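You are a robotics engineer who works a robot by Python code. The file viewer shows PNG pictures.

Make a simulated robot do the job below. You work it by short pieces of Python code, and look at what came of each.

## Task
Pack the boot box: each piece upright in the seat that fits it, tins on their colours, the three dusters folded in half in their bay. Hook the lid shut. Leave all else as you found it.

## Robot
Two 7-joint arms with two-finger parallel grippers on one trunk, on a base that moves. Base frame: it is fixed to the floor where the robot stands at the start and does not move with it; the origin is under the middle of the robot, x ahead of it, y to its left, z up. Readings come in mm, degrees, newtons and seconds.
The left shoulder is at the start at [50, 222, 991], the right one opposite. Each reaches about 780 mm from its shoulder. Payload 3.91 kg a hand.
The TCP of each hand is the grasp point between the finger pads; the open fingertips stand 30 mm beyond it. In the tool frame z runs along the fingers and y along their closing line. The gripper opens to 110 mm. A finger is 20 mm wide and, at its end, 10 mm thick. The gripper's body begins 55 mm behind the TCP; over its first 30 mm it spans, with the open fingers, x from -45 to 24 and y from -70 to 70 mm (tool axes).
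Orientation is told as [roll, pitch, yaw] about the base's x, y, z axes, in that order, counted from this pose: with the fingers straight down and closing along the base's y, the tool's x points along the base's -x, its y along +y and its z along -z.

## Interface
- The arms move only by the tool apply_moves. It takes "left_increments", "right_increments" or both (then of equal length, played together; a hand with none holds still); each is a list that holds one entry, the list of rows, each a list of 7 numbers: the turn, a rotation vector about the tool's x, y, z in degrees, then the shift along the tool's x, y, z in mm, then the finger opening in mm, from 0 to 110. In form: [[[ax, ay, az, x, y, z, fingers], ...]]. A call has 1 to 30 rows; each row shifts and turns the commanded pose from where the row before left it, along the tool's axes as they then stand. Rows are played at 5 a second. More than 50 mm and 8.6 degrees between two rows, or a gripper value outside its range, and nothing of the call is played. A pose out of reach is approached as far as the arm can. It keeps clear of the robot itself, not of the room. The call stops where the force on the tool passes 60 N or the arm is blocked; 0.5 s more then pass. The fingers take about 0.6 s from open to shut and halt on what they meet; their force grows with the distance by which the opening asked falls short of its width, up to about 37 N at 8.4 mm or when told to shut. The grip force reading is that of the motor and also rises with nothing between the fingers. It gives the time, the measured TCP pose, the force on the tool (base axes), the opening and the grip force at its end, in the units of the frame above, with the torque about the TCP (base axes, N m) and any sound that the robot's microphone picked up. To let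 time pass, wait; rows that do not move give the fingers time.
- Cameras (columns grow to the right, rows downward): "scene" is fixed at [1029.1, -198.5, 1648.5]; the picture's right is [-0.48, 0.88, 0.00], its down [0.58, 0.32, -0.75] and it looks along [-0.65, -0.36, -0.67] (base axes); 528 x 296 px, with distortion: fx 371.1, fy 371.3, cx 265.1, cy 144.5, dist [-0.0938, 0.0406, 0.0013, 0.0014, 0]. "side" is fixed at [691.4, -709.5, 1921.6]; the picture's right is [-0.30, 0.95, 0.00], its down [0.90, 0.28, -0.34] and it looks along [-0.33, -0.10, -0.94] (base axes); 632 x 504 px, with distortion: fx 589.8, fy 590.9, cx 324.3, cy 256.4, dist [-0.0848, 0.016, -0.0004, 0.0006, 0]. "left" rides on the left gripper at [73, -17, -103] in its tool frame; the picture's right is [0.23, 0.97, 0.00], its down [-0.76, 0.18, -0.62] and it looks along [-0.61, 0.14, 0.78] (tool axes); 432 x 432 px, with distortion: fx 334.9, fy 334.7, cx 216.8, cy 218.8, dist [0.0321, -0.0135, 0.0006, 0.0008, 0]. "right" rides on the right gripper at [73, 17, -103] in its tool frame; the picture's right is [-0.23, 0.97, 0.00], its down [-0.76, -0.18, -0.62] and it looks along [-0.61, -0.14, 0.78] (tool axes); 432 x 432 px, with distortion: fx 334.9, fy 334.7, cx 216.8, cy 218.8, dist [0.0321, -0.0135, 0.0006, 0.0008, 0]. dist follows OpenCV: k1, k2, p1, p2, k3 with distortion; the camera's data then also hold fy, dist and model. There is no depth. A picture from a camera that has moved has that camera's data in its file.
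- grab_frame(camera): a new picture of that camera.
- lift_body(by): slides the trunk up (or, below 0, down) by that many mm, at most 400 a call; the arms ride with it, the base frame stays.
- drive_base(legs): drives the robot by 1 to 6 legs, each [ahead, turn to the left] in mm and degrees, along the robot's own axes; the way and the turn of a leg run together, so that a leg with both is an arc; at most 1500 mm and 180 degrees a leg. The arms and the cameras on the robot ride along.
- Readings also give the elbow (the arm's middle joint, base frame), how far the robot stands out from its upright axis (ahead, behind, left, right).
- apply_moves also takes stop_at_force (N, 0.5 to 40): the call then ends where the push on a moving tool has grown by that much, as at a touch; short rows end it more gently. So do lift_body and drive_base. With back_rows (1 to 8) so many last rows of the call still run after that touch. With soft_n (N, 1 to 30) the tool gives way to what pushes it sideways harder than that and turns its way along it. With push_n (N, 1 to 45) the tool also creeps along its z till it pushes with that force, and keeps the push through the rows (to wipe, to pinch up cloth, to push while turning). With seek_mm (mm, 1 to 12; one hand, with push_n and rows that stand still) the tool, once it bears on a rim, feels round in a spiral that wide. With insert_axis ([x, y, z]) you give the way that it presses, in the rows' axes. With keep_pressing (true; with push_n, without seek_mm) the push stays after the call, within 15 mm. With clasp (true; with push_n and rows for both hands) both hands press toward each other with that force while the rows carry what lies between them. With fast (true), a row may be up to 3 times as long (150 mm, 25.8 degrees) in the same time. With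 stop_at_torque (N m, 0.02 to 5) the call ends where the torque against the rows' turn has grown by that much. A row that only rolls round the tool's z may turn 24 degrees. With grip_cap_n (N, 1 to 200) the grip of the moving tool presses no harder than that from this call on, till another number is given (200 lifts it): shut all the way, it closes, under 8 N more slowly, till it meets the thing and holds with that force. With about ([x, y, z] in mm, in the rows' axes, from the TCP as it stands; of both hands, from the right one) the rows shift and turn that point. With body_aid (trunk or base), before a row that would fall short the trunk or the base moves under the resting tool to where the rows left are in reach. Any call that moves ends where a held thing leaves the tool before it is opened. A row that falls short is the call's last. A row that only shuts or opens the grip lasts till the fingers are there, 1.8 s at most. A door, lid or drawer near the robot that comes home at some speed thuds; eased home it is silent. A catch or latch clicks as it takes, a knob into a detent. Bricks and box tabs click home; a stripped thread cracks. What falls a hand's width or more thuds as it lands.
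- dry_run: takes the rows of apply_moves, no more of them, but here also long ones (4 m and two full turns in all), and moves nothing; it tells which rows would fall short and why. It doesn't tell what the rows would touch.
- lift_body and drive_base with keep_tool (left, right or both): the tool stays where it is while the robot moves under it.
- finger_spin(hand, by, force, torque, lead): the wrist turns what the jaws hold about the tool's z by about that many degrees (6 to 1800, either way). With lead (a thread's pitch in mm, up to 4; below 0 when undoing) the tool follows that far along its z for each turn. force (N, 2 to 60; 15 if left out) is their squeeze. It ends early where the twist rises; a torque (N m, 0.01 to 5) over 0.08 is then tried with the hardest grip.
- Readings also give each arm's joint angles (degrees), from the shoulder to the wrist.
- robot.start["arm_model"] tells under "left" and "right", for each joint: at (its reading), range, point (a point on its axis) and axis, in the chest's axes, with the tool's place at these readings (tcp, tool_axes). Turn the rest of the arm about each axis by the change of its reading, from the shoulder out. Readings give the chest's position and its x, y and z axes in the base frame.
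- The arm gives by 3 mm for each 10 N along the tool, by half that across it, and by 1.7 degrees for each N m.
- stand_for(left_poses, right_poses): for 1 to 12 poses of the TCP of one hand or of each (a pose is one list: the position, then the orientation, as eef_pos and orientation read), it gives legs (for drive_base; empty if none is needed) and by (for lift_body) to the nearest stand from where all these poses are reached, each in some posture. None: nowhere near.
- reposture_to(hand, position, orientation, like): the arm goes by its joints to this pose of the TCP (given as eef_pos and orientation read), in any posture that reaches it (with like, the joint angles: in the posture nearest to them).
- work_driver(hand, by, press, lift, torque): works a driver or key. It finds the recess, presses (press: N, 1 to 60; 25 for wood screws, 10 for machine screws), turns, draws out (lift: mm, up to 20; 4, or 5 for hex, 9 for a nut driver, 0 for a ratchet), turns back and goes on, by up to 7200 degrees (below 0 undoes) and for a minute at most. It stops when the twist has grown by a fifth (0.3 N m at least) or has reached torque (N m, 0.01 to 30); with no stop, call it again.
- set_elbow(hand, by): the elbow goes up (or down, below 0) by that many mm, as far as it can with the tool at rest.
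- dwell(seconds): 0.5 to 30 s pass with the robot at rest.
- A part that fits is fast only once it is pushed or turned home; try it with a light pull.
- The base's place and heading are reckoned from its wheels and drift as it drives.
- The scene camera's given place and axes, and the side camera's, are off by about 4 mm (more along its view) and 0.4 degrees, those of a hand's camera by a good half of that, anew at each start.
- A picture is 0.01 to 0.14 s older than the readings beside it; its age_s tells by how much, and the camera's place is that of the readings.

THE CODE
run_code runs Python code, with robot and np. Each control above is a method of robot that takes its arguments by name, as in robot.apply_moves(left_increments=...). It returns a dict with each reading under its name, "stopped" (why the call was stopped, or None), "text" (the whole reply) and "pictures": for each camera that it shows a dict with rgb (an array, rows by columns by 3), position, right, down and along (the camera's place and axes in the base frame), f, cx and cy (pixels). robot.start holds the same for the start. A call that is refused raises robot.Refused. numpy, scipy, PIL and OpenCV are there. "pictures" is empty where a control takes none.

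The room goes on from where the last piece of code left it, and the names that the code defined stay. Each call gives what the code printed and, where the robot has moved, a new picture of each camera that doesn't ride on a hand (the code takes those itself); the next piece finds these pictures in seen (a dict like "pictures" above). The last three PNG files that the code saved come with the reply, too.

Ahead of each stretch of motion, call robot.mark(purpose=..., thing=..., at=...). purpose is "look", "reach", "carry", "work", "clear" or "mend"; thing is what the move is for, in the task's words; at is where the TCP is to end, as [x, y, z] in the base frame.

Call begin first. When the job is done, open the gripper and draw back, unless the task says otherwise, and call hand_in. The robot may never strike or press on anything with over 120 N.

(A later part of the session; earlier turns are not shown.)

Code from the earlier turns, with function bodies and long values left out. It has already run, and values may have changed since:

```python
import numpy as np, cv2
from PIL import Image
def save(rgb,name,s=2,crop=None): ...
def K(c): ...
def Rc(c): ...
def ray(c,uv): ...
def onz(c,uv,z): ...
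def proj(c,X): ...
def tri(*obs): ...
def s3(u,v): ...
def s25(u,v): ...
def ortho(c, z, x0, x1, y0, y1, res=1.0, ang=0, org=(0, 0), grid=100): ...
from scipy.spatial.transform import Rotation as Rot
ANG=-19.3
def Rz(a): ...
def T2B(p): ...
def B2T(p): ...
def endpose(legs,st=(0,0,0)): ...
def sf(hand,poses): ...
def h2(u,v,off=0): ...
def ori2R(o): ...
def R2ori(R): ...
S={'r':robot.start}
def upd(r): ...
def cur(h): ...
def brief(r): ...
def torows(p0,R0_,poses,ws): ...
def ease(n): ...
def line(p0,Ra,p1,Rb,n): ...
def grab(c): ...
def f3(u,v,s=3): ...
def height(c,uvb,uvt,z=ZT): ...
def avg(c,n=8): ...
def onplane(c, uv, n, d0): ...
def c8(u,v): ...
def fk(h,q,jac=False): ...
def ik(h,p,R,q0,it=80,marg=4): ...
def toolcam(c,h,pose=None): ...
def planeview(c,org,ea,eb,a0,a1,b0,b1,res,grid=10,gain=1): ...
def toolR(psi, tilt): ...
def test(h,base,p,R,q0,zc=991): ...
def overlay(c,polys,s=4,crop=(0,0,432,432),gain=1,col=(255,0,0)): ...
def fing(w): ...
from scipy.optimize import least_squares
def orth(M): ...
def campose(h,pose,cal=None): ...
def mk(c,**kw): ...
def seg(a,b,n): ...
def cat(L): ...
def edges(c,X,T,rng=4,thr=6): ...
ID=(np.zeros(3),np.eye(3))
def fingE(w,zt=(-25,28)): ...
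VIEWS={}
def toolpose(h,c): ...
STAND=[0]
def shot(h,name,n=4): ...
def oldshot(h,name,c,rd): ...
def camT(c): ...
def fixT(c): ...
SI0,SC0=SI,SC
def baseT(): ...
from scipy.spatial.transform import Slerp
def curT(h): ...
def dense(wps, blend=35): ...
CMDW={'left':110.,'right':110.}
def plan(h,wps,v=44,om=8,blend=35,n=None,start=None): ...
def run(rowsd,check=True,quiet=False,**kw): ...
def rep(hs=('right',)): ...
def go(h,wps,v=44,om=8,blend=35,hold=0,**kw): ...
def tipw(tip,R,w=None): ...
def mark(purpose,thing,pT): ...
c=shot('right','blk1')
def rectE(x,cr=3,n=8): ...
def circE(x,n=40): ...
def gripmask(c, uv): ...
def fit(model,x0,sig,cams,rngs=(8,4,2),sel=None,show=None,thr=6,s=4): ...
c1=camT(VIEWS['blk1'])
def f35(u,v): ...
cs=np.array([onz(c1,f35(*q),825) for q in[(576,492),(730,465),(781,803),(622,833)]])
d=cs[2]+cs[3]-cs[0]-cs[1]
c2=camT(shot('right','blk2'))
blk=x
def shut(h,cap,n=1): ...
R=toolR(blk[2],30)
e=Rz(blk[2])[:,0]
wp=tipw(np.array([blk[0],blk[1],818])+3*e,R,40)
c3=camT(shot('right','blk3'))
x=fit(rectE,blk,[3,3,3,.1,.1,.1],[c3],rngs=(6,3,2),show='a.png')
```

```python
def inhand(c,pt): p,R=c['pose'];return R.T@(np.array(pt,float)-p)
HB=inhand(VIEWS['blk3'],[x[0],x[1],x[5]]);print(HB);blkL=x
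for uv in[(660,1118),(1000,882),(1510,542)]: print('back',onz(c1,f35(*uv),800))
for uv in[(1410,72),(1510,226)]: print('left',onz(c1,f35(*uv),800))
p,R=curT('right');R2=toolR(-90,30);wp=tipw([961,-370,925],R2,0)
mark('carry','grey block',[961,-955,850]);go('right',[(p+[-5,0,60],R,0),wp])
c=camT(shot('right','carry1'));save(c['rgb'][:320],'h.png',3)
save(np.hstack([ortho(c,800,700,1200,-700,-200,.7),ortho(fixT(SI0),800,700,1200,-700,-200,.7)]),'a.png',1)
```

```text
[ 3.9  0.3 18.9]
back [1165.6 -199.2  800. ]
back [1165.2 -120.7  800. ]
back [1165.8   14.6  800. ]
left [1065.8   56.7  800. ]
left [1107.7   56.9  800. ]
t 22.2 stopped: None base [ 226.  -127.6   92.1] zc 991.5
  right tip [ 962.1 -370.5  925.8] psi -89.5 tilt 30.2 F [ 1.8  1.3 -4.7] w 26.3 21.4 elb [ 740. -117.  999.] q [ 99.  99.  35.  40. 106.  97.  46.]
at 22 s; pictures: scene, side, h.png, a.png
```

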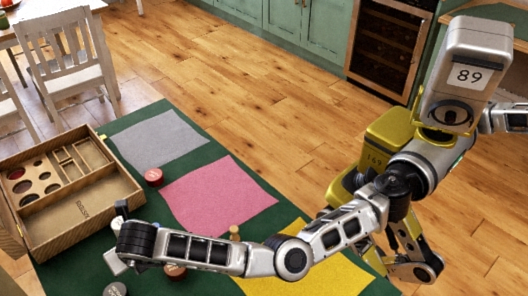

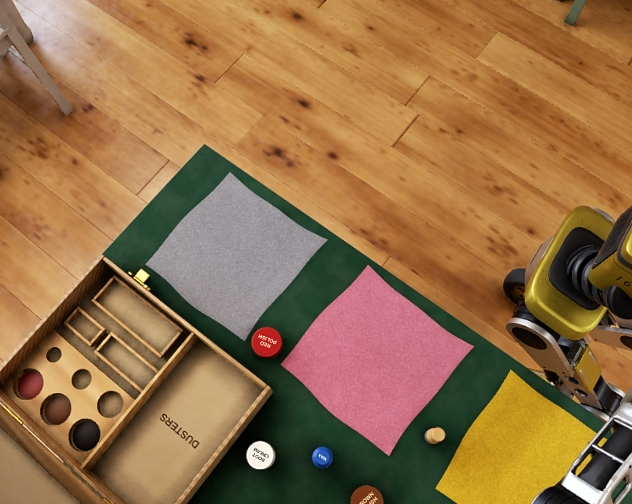

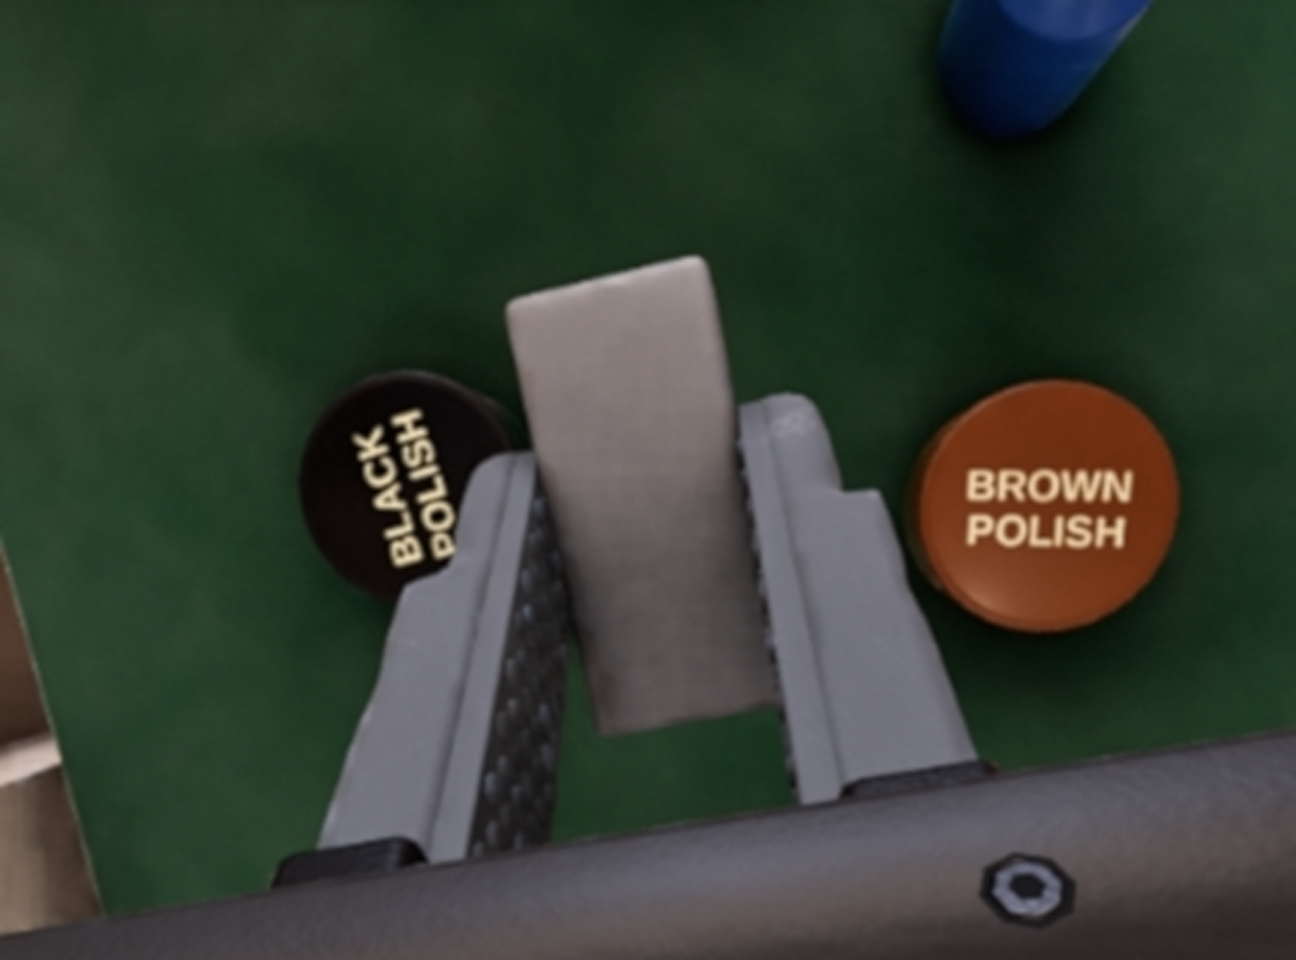

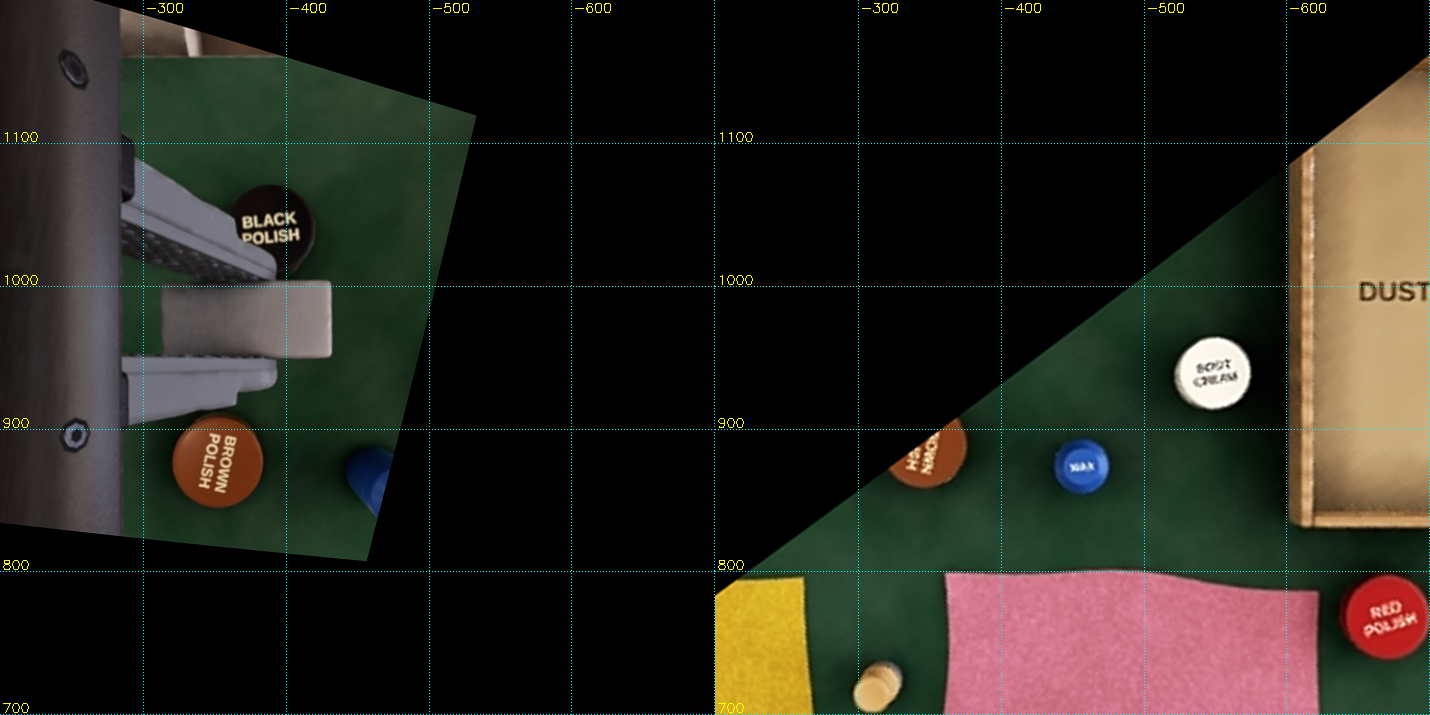

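```python
def drive(legs,hs=('right',),**kw):
    r=upd(robot.drive_base(legs=legs,**kw));STAND[0]+=1;rep(hs);return r
drive([[-60,-2.1],[-520,0]])
c=camT(shot('right','seat1'));save(c['rgb'][:320],'h.png',3.5)
save(ortho(c,820,800,1180,-1080,-780,.35,grid=50),'a.png',1)
```

```text
t 25.9 stopped: None base [ 233.3 -712.7   90.6] zc 991.5
  right tip [ 962.  -977.2  925.9] psi -91.2 tilt 30.2 F [ 1.6  2.  -3.6] w 26.3 21.4 elb [ 748. -717.  999.] q [ 99.  99.  35.  40. 106.  97.  46.]
at 26 s; pictures: scene, side, h.png, a.png
```

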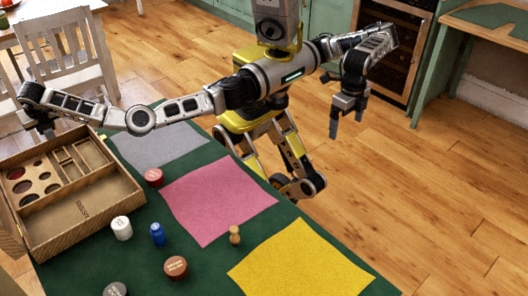

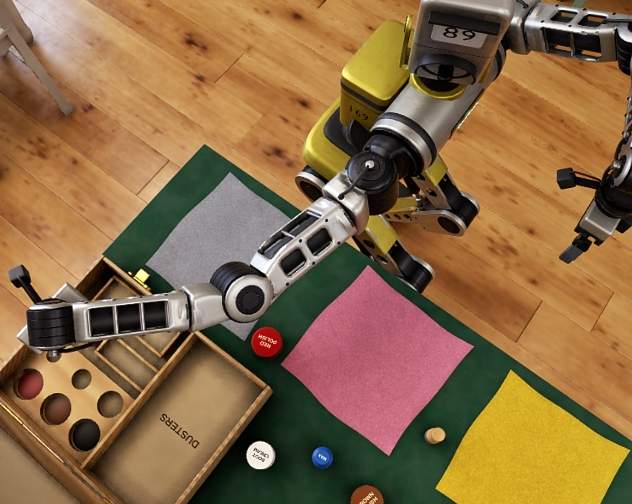

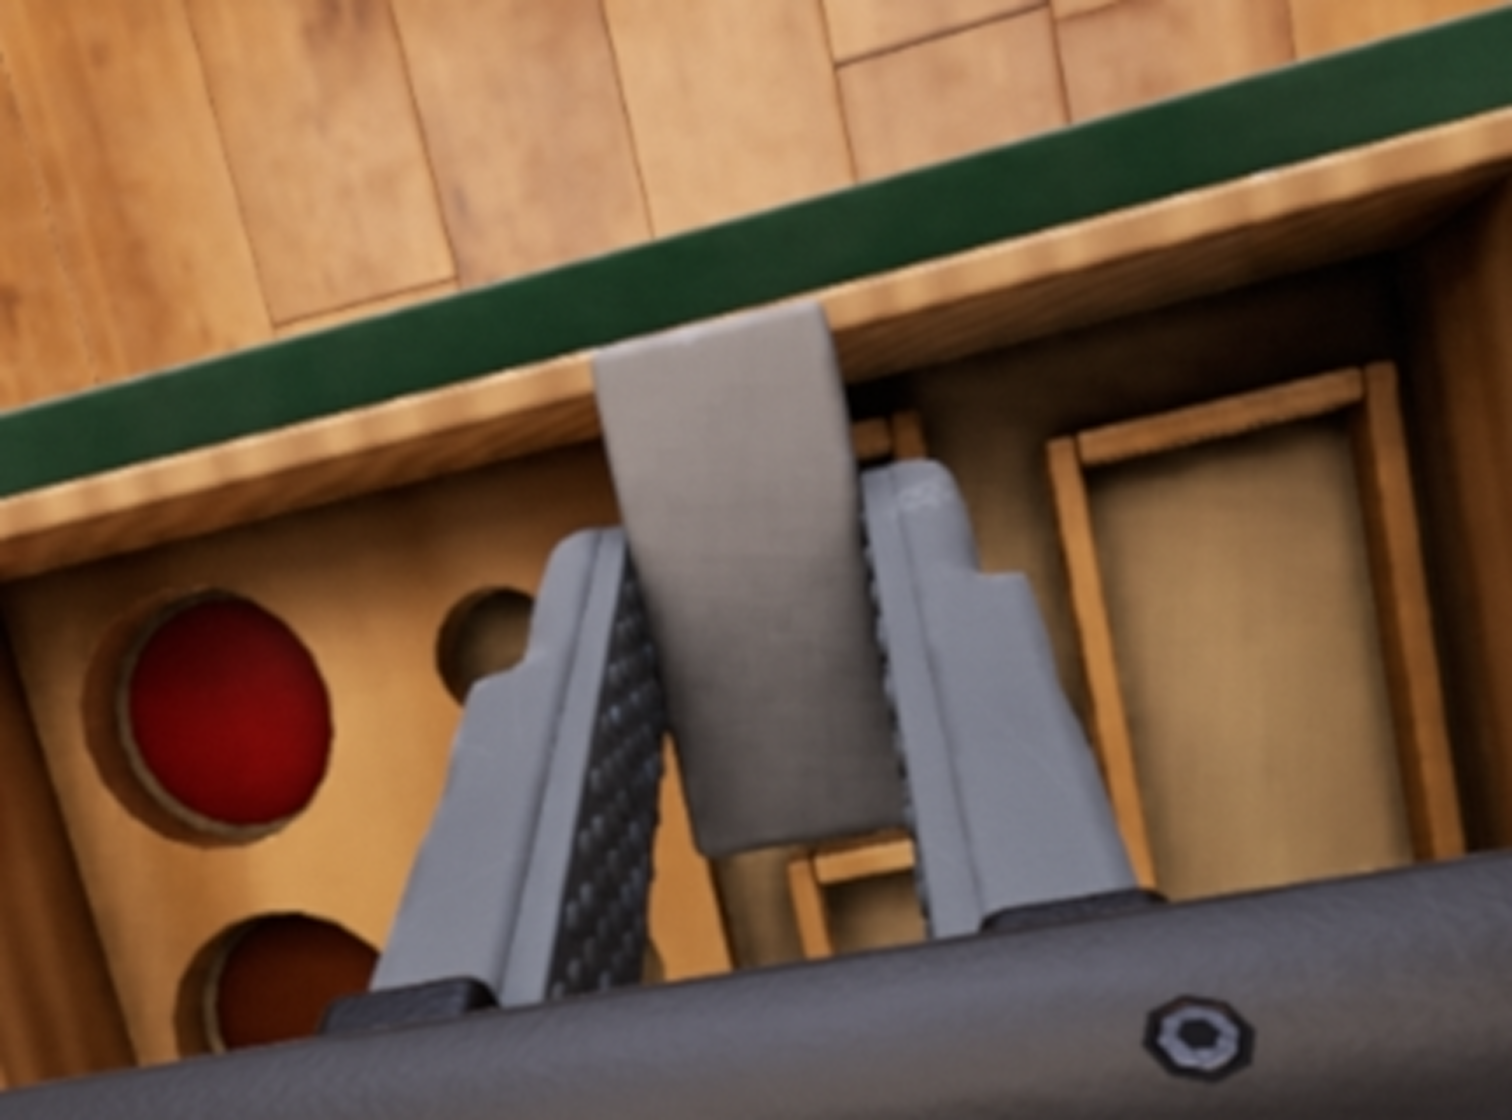

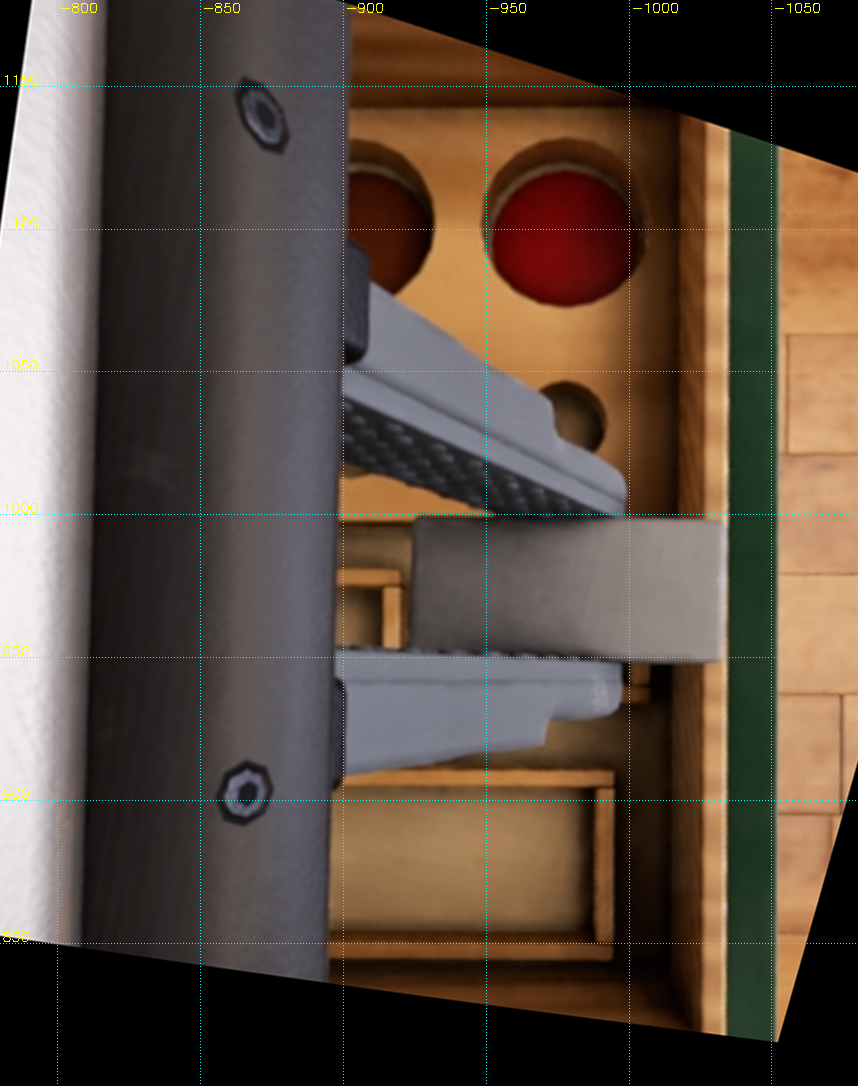

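```python
# box geometry in a box frame: origin = middle of the seat compartment's width at the middle of the box's depth
G=dict(t_u=114.5,t_p=75.5,t_r=29.3,r_u=44,r1=24.5,r2=19.2,r3=14.7,zb=820,zf=820,bf=9,
 b_u=-111.5,b_v=0,b_L=185,b_W=66,m_u=-33.3,m_v=48,m_L=134,m_W=50.5,s_u=-33.3,s_v=-68,s_L=75,s_W=42.5,ft=6,
 zw=860,wf=-160,wb=161,wr=-122,wl=299,wt=8,dv=123,dt=6,zd=853)
def boxE(g,pose,parts='all'):
    L=[]
    for i,r in enumerate((g['r1'],g['r2'],g['r3'])):
        L.append(circE([g['t_u'],(1-i)*g['t_p'],g['t_r'],g['zb']],28));L.append(circE([g['r_u'],(1-i)*g['t_p'],r,g['zb']],20))
    L.append(seg([g['bf'],-105,g['zb']],[g['bf'],100,g['zb']],20))
    for k in 'bms':
        for d in(0,2*g['ft']): L.append(rectE([g[k+'_u'],g[k+'_v'],90,g[k+'_L']-d,g[k+'_W']-d,g['zf']],3,5 if k!='b' else 8))
    for d in(0,2*g['wt']): L.append(rectE([(g['wf']+g['wb'])/2,(g['wr']+g['wl'])/2,90,g['wl']-g['wr']-d,g['wb']-g['wf']-d,g['zw']],12,16))
    for s in(1,-1): L.append(seg([-140,g['dv']+s*g['dt']/2,g['zd']],[140,g['dv']+s*g['dt']/2,g['zd']],16))
    X,T=cat(L);R=Rz(pose[2]);return X@R.T+[pose[0],pose[1],pose[3] if len(pose)>3 else 0],T@R.T
def heldmask(c,pts):
    gripmask(c,np.zeros((1,2)));t=mk(c,**campose(c['h'],ID));m=np.zeros((432,432),'u1');cv2.fillConvexPoly(m,cv2.convexHull(proj(t,pts).round().astype('i4')),1);c['mask']=c['mask']|cv2.dilate(m,np.ones((7,7),'u1'))
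def prism(top,L,W,H,tilt): # corners in the tool frame of an upright block whose top centre is at top
    R=toolR(0,tilt);return np.array([top+R.T@[a*L/2,b*W/2,-k*H] for a in(1,-1) for b in(1,-1) for k in(0,1)])
SIT=fixT(SI0);SCT=fixT(SC0)
keys=list(G);free=[k for k in keys if k not in('zb','zf','zw','zd')]
def m_side(x): g=dict(G);g.update(zip(free,x[3:]));return boxE(g,x[:3])
G['zb']=G['zf']=817;G['zw']=857;G['zd']=850
x=fit(m_side,[994,-901.5,0]+[G[k] for k in free],[.01,3,1]+[3]*len(free),[SIT],rngs=(1.5,1.2,1),show='a.png')
G.update(zip(free,x[3:]));print({k:round(v,1) for k,v in G.items()});BOXS=x[:3]
heldmask(c,prism(HB,58,27,28,30));CS1=c
def m_hand(x): g=dict(G);g['zb']=x[3];g['zf']=x[4];g['zw']=x[5];return boxE(g,x[:3])
x=fit(m_hand,[988.5,-901.5,0,820,820,860],[5,5,2,5,5,5],[c],rngs=(4,3,2),show='b.png',thr=3)
```

```text
fit [994.0, -901.57, -0.02, 114.68, 75.77, 29.82, 43.97, 24.87, 19.25, 14.78, 9.81, -111.6, -0.26, 185.21, 66.55, -32.74, 48.01, 130.72, 50.13, -32.92, -68.35, 74.35, 42.28, 5.17, -159.68, 161.98, -122.8, 299.35, 7.05, 121.33, 5.81] med px 0.08 n 556
{'t_u': np.float64(114.7), 't_p': np.float64(75.8), 't_r': np.float64(29.8), 'r_u': np.float64(44.0), 'r1': np.float64(24.9), 'r2': np.float64(19.3), 'r3': np.float64(14.8), 'zb': 817, 'zf': 817, 'bf': np.float64(9.8), 'b_u': np.float64(-111.6), 'b_v': np.float64(-0.3), 'b_L': np.float64(185.2), 'b_W': np.float64(66.5), 'm_u': np.float64(-32.7), 'm_v': np.float64(48.0), 'm_L': np.float64(130.7), 'm_W': np.float64(50.1), 's_u': np.float64(-32.9), 's_v': np.float64(-68.4), 's_L': np.float64(74.3), 's_W': np.float64(42.3), 'ft': np.float64(5.2), 'zw': 857, 'wf': np.float64(-159.7), 'wb': np.float64(162.0), 'wr': np.float64(-122.8), 'wl': np.float64(299.4), 'wt': np.float64(7.1), 'dv': np.float64(121.3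), 'dt': np.float64(5.8), 'zd': 850}
fit [988.68, -901.58, -0.24, 818.52, 817.43, 860.66] med px 0.24 n 125
at 26 s; pictures: a.png, b.png
```

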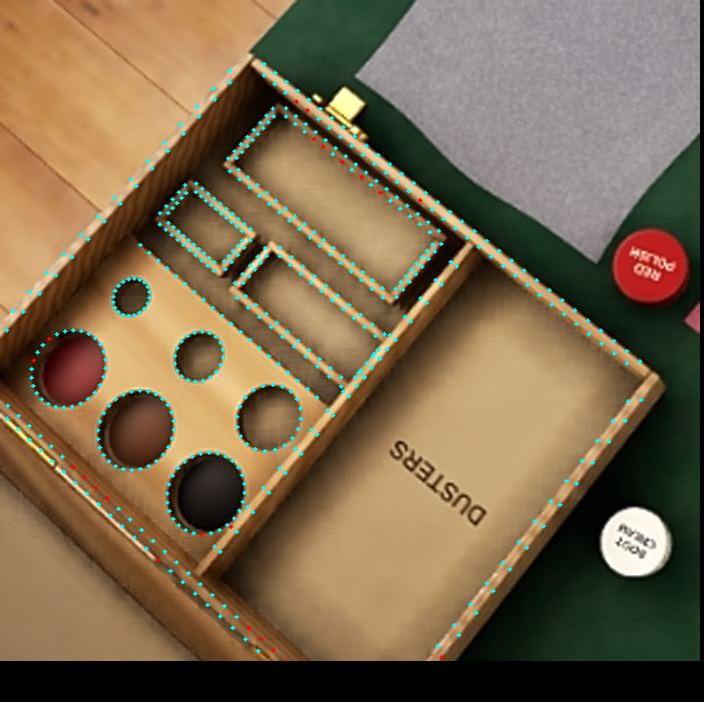

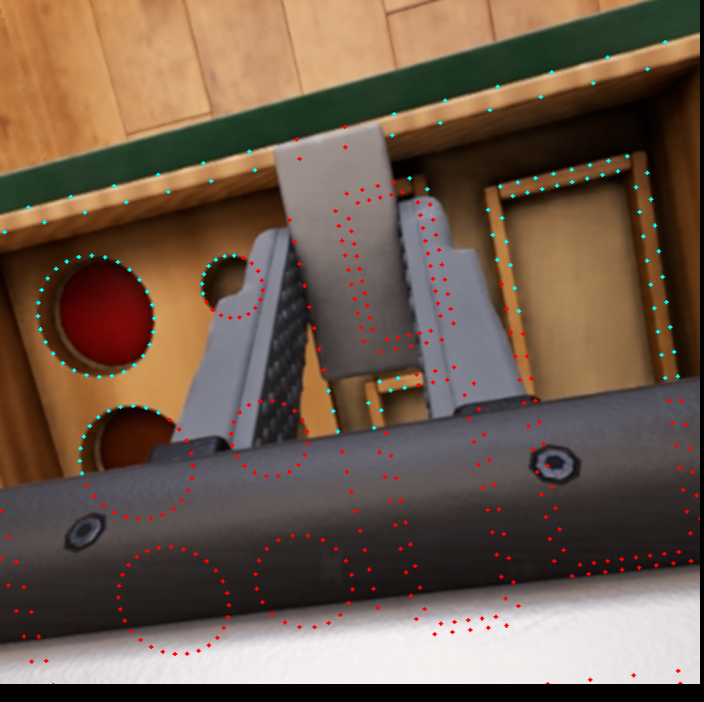

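```python
BOX=np.array([988.68,-901.58,-0.24])
def bp(u,v,z=0): return Rz(BOX[2])@[u,v,z]+[BOX[0],BOX[1],0]
def held(pt,R,H,w=0): return (np.array(pt,float)-R@H,R,w)
def now(H,h='right'): p,R=curT(h);return p+R@H
R=toolR(-90+BOX[2],30);tg=bp(G['s_u'],G['s_v'],858)
go('right',[held(tg,R,HB)],v=25)
c=camT(shot('right','seat2'));heldmask(c,prism(HB,58,27,28,30));CS2=c
x=fit(m_hand,[*BOX,818.5,817.5,860.6],[5,5,2,5,5,5],[c],rngs=(5,3,2),show='b.png',thr=3)
x2=fit(m_hand,x,[5,5,2,5,5,5],[CS1,c],rngs=(3,2),thr=3)
p,Rr=VIEWS['seat2']['pose'];print(p+Rr@HB,now(HB),tg)
save(ortho(c,819,900,1030,-1050,-900,.15,grid=10),'a.png',1)
```

```text
t 27.4 stopped: None base [ 233.3 -713.3   90.6] zc 991.5
  right tip [ 955.8 -972.8  846. ] psi -90.3 tilt 30.0 F [ 1.5 -0.6 -2.5] w 26.3 20.7 elb [ 753. -660. 1006.] q [125.  86.  49.  53.  71.  74.  43.]
fit [988.04, -901.48, -0.12, 819.1, 817.39, 858.16] med px 0.28 n 83
fit [988.21, -901.8, -0.08, 818.8, 816.84, 857.95] med px 0.46 n 209
[ 955.1 -970.7  857.6] [ 955.6 -970.5  857.6] [ 955.5 -969.8  858. ]
at 27 s; pictures: scene, side, b.png, a.png
```

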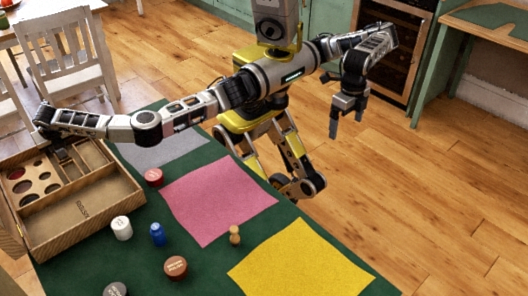

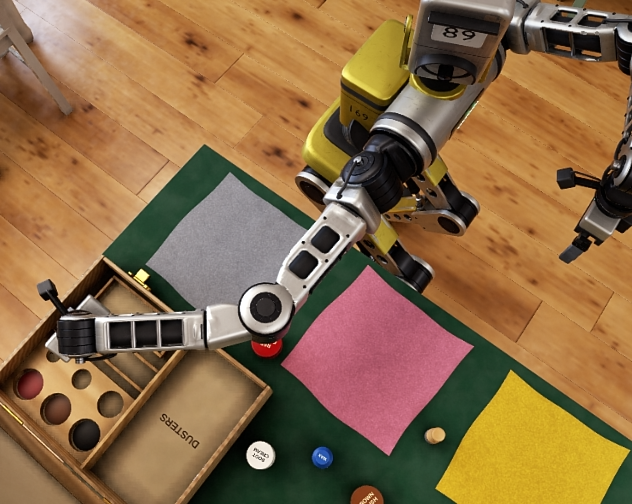

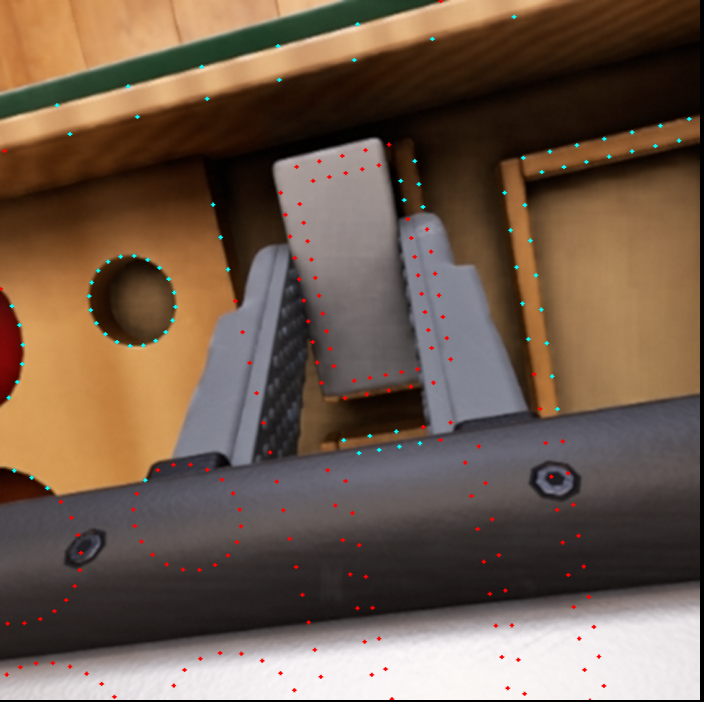

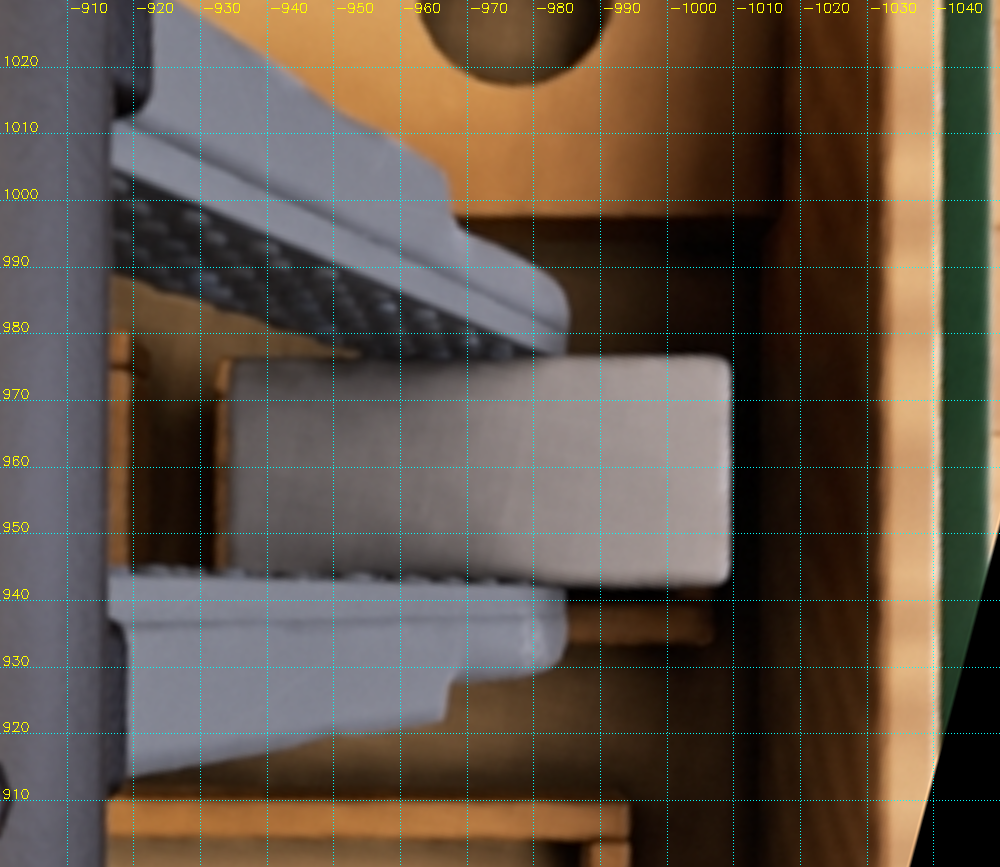

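```python
def rel(h,ds,w=None,v=12,**kw):
    p,R=curT(h);wps=[]
    for d in ds: p=p+np.array(d,float);wps.append((p,R,w))
    return go(h,wps,v=v,blend=6,**kw)
rel('right',[[-.2,1,-4],[0,0,-19]],v=6,stop_at_force=6)
print(now(HB))
c=camT(shot('right','seat3'));save(c['rgb'][:320],'h.png',3)
```

```text
t 29.2 stopped: stopped in row 6 (right hand): the force on the tool changed by as much as was asked; the commanded pose now lies on the row's line, as far along as the tool got base [ 232.9 -713.2   90.6] zc 991.5
  right tip [ 955.3 -971.6  828.7] psi -90.4 tilt 30.1 F [0.2 1.2 1. ] w 26.3 21.4 elb [ 753. -657. 1008.] q [126.  85.  54.  54.  67.  70.  45.]
  > stopped in row 6 (right hand): the force on the tool changed by as much as was asked; the commanded pose now lies on the row's line, as far along as the tool got
[ 955.  -969.4  840.3]
at 29 s; pictures: scene, side, h.png
```

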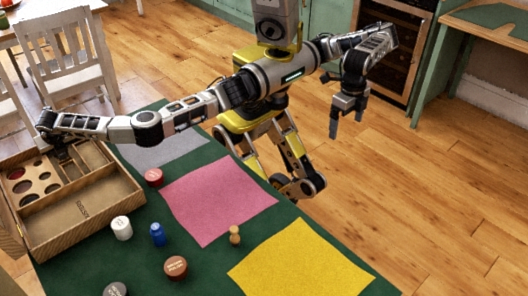

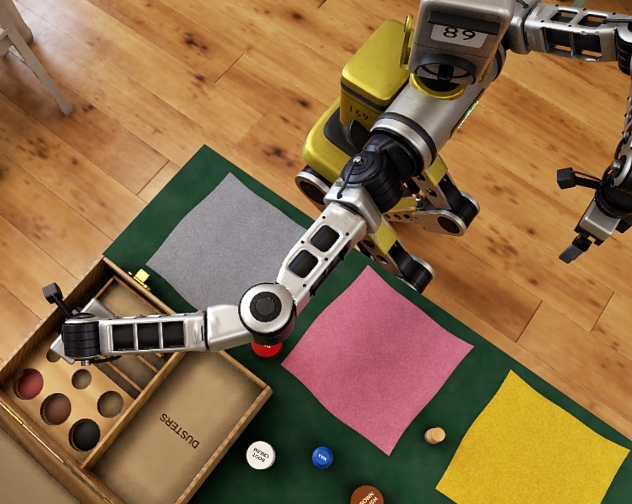

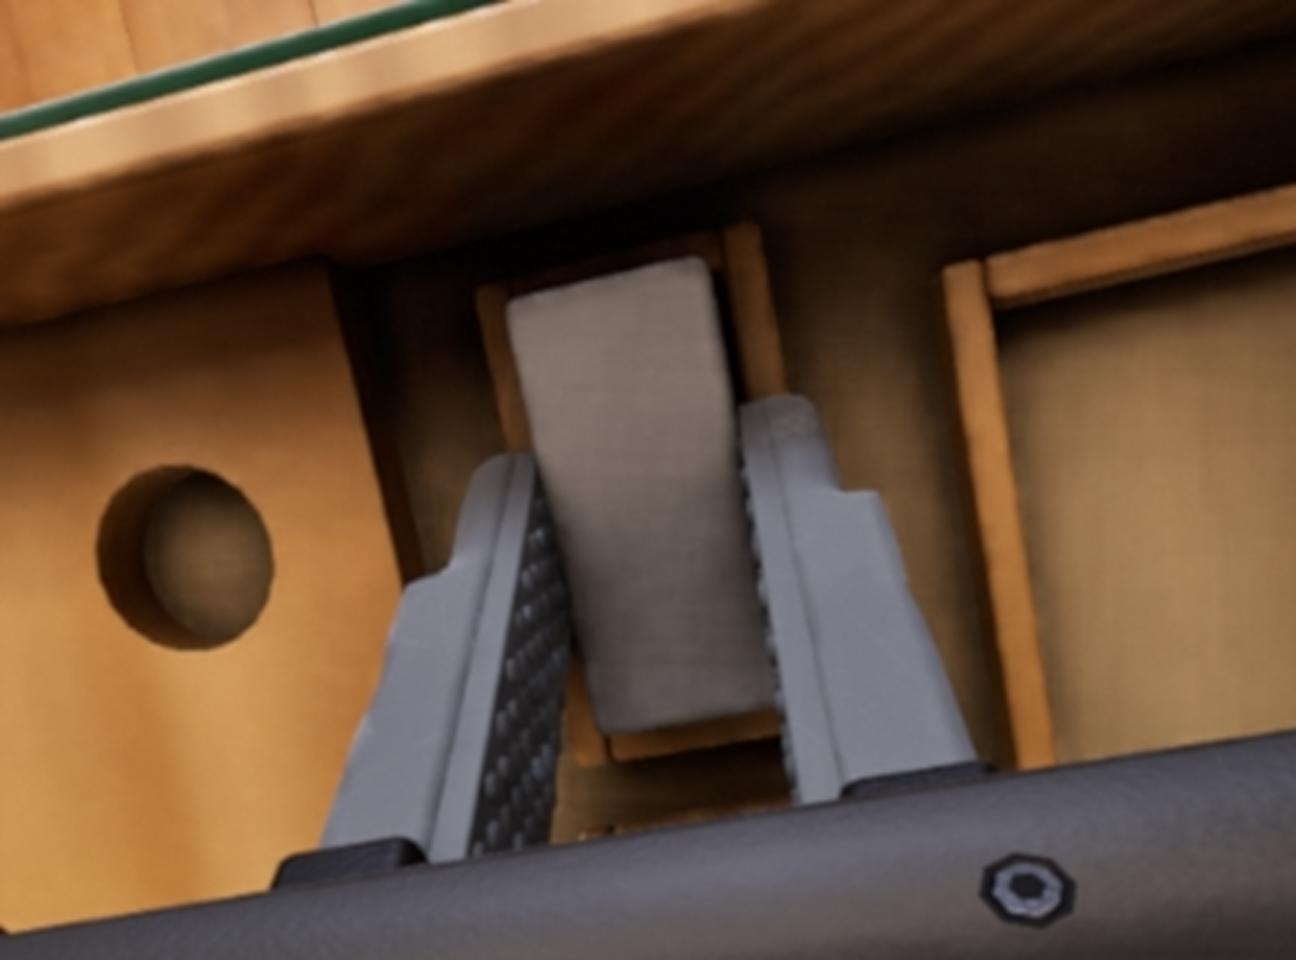

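```python
CS3=c;heldmask(c,prism(HB,58,27,28,30))
x=fit(m_hand,[*BOX,818.5,817.5,860.6],[5,5,2,5,5,5],[c],rngs=(5,3,2),thr=3)
def t3(u,v,s=3): return ((u+.5)/s-.5,(v+.5)/s-.5)
top=onz(c,t3(97,550),818.5);print(top, onz(c,t3(273,560),818.5))
print('hole floor z',onplane.__name__ and [ (z,onz(c,t3(146,545),z)[0].round(1)) for z in(812,808,804,800,796)])
top=onz(CS1,t3(82,700,3.5),818.5);print(top,[ (z,onz(CS1,t3(117,700,3.5),z)[0].round(1)) for z in(812,808,804,800,796)])
print('table edge',[(z,onz(CS1,t3(750,212,3.5),z)[1].round(1),onz(CS2,(115,42),z)[1].round(1)) for z in(806,800,794)])
save(np.hstack([ortho(c,817.5,900,1030,-1030,-920,.15,grid=10),ortho(c,840.3,900,1030,-1030,-920,.15,grid=10)])*1,'a.png',1)
r_=upd(robot.dwell(seconds=.5)) if False else None
print(S['r']['right_wrist_torque'])
```

```text
fit [988.59, -901.09, -0.3, 819.15, 819.85, 861.17] med px 0.28 n 70
[1046.6 -981.3  818.5] [1017.9 -974.   818.5]
hole floor z [(812, np.float64(1042.3)), (808, np.float64(1044.9)), (804, np.float64(1047.4)), (800, np.float64(1050.0)), (796, np.float64(1052.6))]
[1130.8 -988.4  818.5] [(812, np.float64(1127.1)), (808, np.float64(1129.9)), (804, np.float64(1132.7)), (800, np.float64(1135.5)), (796, np.float64(1138.3))]
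table edge [(806, np.float64(-1056.9), np.float64(-1047.4)), (800, np.float64(-1058.9), np.float64(-1050.0)), (794, np.float64(-1060.8), np.float64(-1052.6))]
[-0.17, 0.06, -0.07]
at 29 s; pictures: a.png
```

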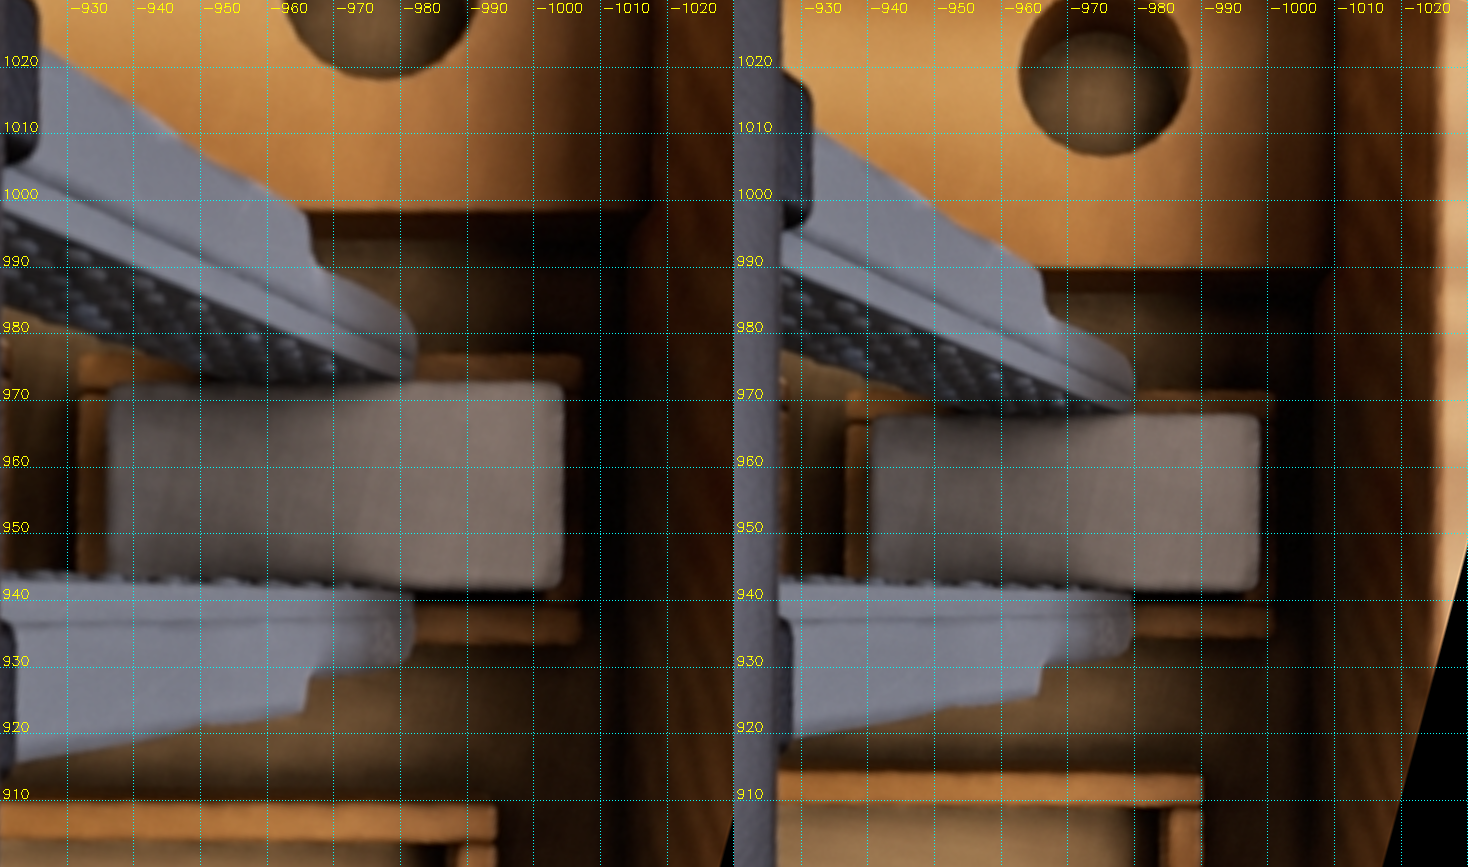

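```python
def opento(h,w,n=1): return run({h:[[0]*6+[w]]*n},check=False,quiet=True)
p,R=curT('right');mark('clear','grey block',p+[0,20,80])
opento('right',36)
go('right',[(p+[0,10,85],R,36)],v=35)
c=camT(shot('right','seat4'));save(c['rgb'][:320],'a.png',2.5)
R2=toolR(-11,30);mark('reach','large brush',[950,-25,1000])
go('right',[tipw([955,-358,975],R2,80)])
drive([[333,0]])
c=camT(shot('right','big1'));save(c['rgb'][:320],'h.png',3.5)
```

```text
t 31.4 stopped: None base [ 233.2 -713.2   90.6] zc 991.5
  right tip [ 956.1 -961.9  913. ] psi -90.4 tilt 30.1 F [ 1.3  1.6 -2.8] w 36.3 0.0 elb [ 753. -674. 1002.] q [117.  89.  34.  50.  89.  90.  41.]
t 35.3 stopped: None base [ 233.1 -713.2   90.6] zc 991.5
  right tip [ 953.1 -358.7  976.9] psi -11.1 tilt 30.0 F [ 1.6  0.5 -0.9] w 78.4 0.0 elb [ 578. -405. 1080.] q [108.  21.  74.  55.  71.  79.  21.]
t 37.7 stopped: None base [ 229.  -393.4   90.9] zc 991.5
  right tip [946.6 -33.7 976.9] psi -10.5 tilt 30.0 F [ 1.4 -0.8 -0.9] w 78.4 0.1 elb [ 572.  -82. 1080.] q [108.  21.  74.  56.  71.  79.  20.]
at 38 s; pictures: scene, side, a.png, h.png
```

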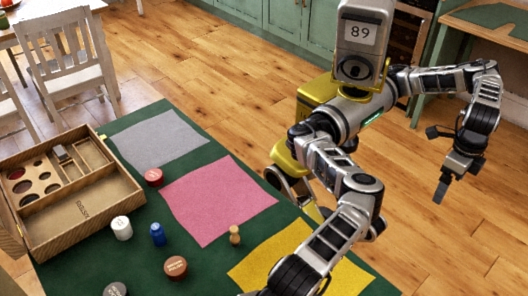

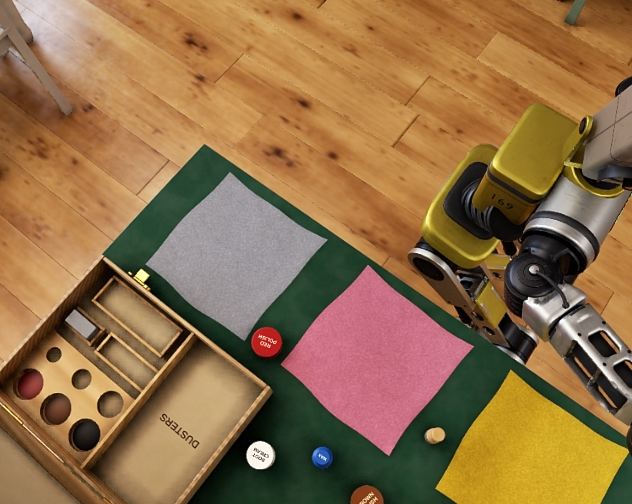

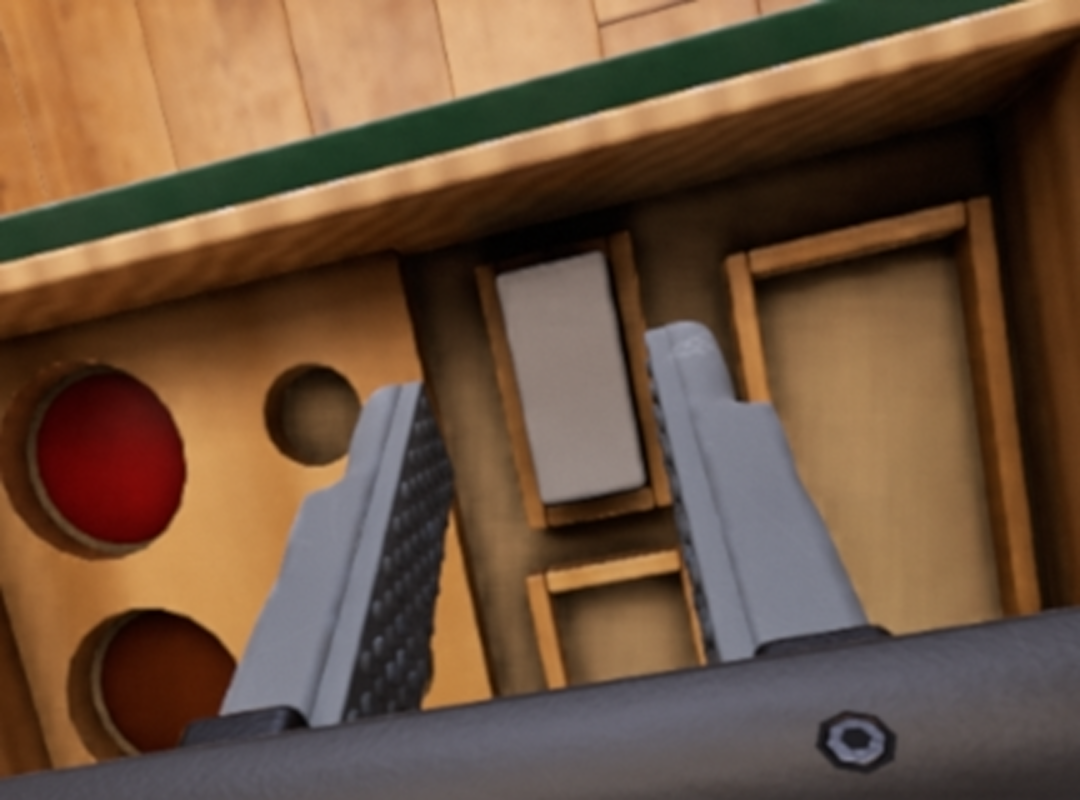

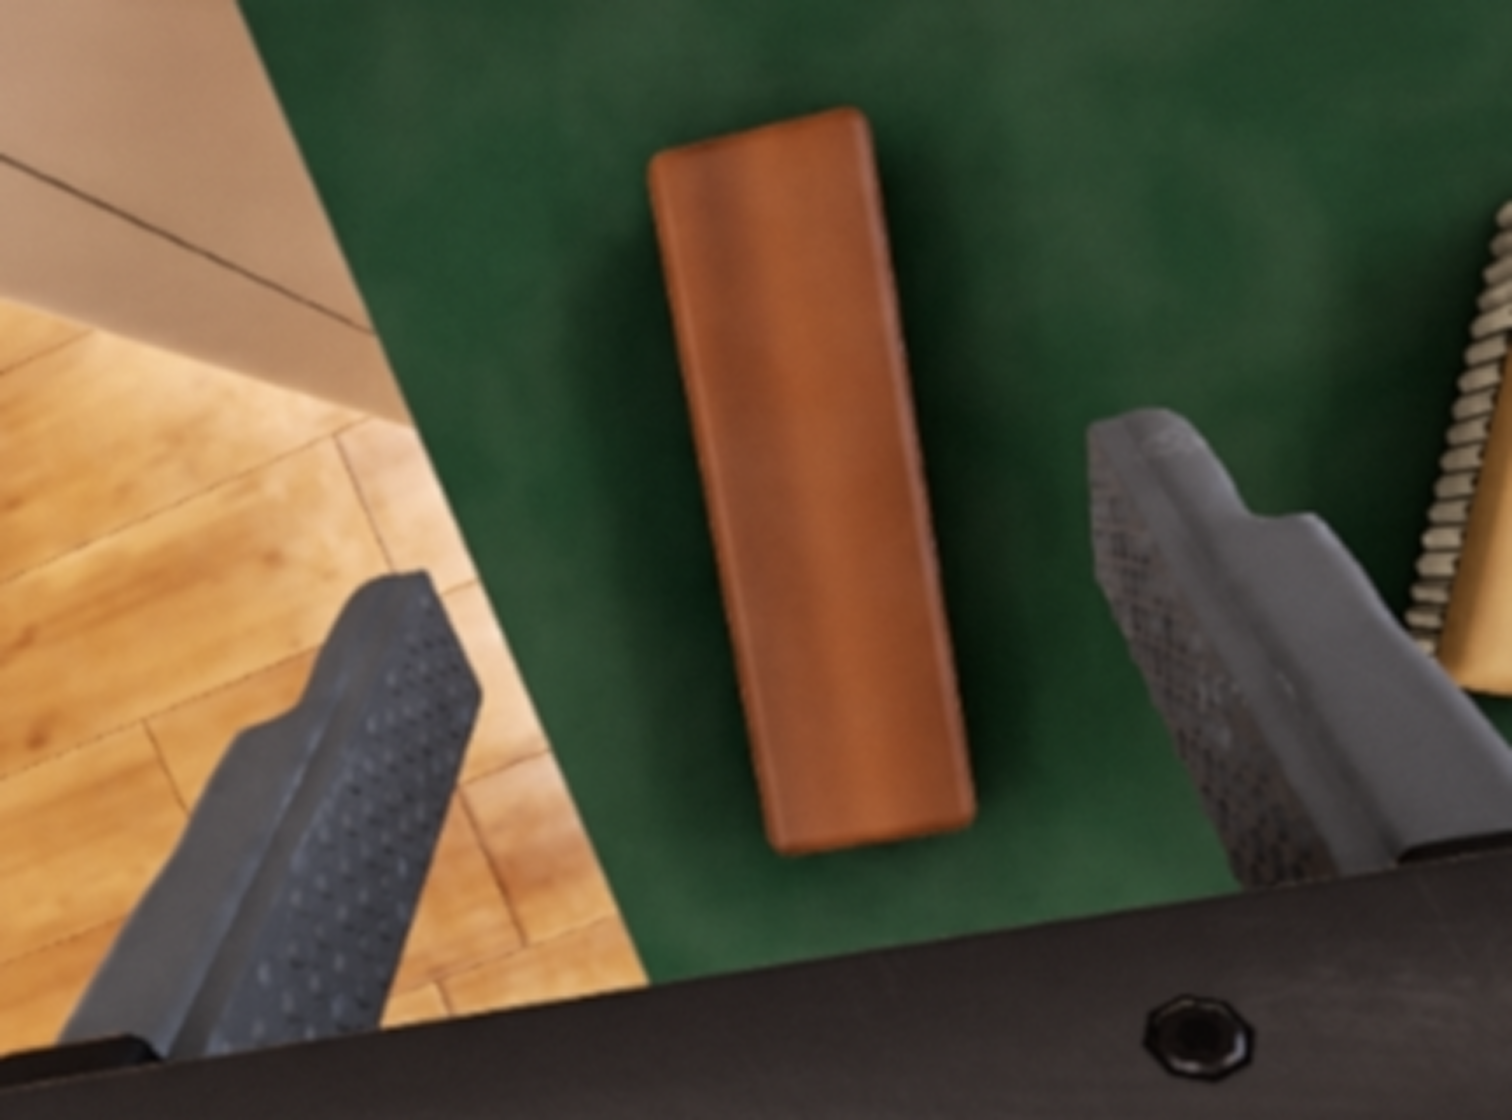

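```python
c1=c
cs=np.array([onz(c1,t3(*q,3.5),831) for q in[(766,857),(978,825),(864,102),(646,155)]]);d=cs[2]+cs[3]-cs[0]-cs[1]
x=fit(lambda y:rectE(y,6),[*cs.mean(0)[:2],np.degrees(np.arctan2(d[1],d[0])),170,50,831],[9,9,9,9,9,.01],[c1])
R=toolR(x[2],30);e=Rz(x[2])[:,0];wp=tipw(np.array([x[0],x[1],880])+5*e,R,70);go('right',[wp])
c2=camT(shot('right','big2'))
x=fit(lambda y:rectE(y,6),x,[9,9,9,9,9,9],[c1,c2],rngs=(10,6,3,2),show='a.png');big=x
xb=fit(lambda y:rectE(y,6),x,[9,9,9,.01,9,.01],[c2],rngs=(3,2))
c4=camT(VIEWS['seat4']);x=fit(m_hand,[*BOX,818.5,817.5,860.6],[5,5,2,5,5,5],[c4],rngs=(4,3,2),thr=3)
x=fit(rectE,[955,-969.5,90,58.3,27.2,838],[5,5,5,.01,.01,9],[c4])
save(ortho(c4,819,810,1150,-1050,-880,.25,grid=10),'b.png',1)
```

```text
fit [965.8, -38.19, -11.48, 170.1, 52.42, 831.0] med px 0.10 n 48
t 38.9 stopped: None base [ 229.  -393.    90.9] zc 991.5
  right tip [970.5 -38.8 880.2] psi -11.5 tilt 29.9 F [ 2.4 -2.4 -0.5] w 71.4 0.0 elb [ 582.  -75. 1031.] q [98. 23. 82. 59. 76. 69. 20.]
fit [966.22, -38.07, -11.52, 174.14, 54.31, 823.11] med px 0.21 n 84
fit [966.11, -38.12, -11.52, 174.14, 54.49, 823.11] med px 0.10 n 36
fit [988.66, -902.24, -0.18, 818.26, 818.17, 858.75] med px 0.26 n 190
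fit [954.93, -970.36, 89.9, 58.3, 27.2, 842.22] med px 0.17 n 48
at 39 s; pictures: scene, side, a.png, b.png
```

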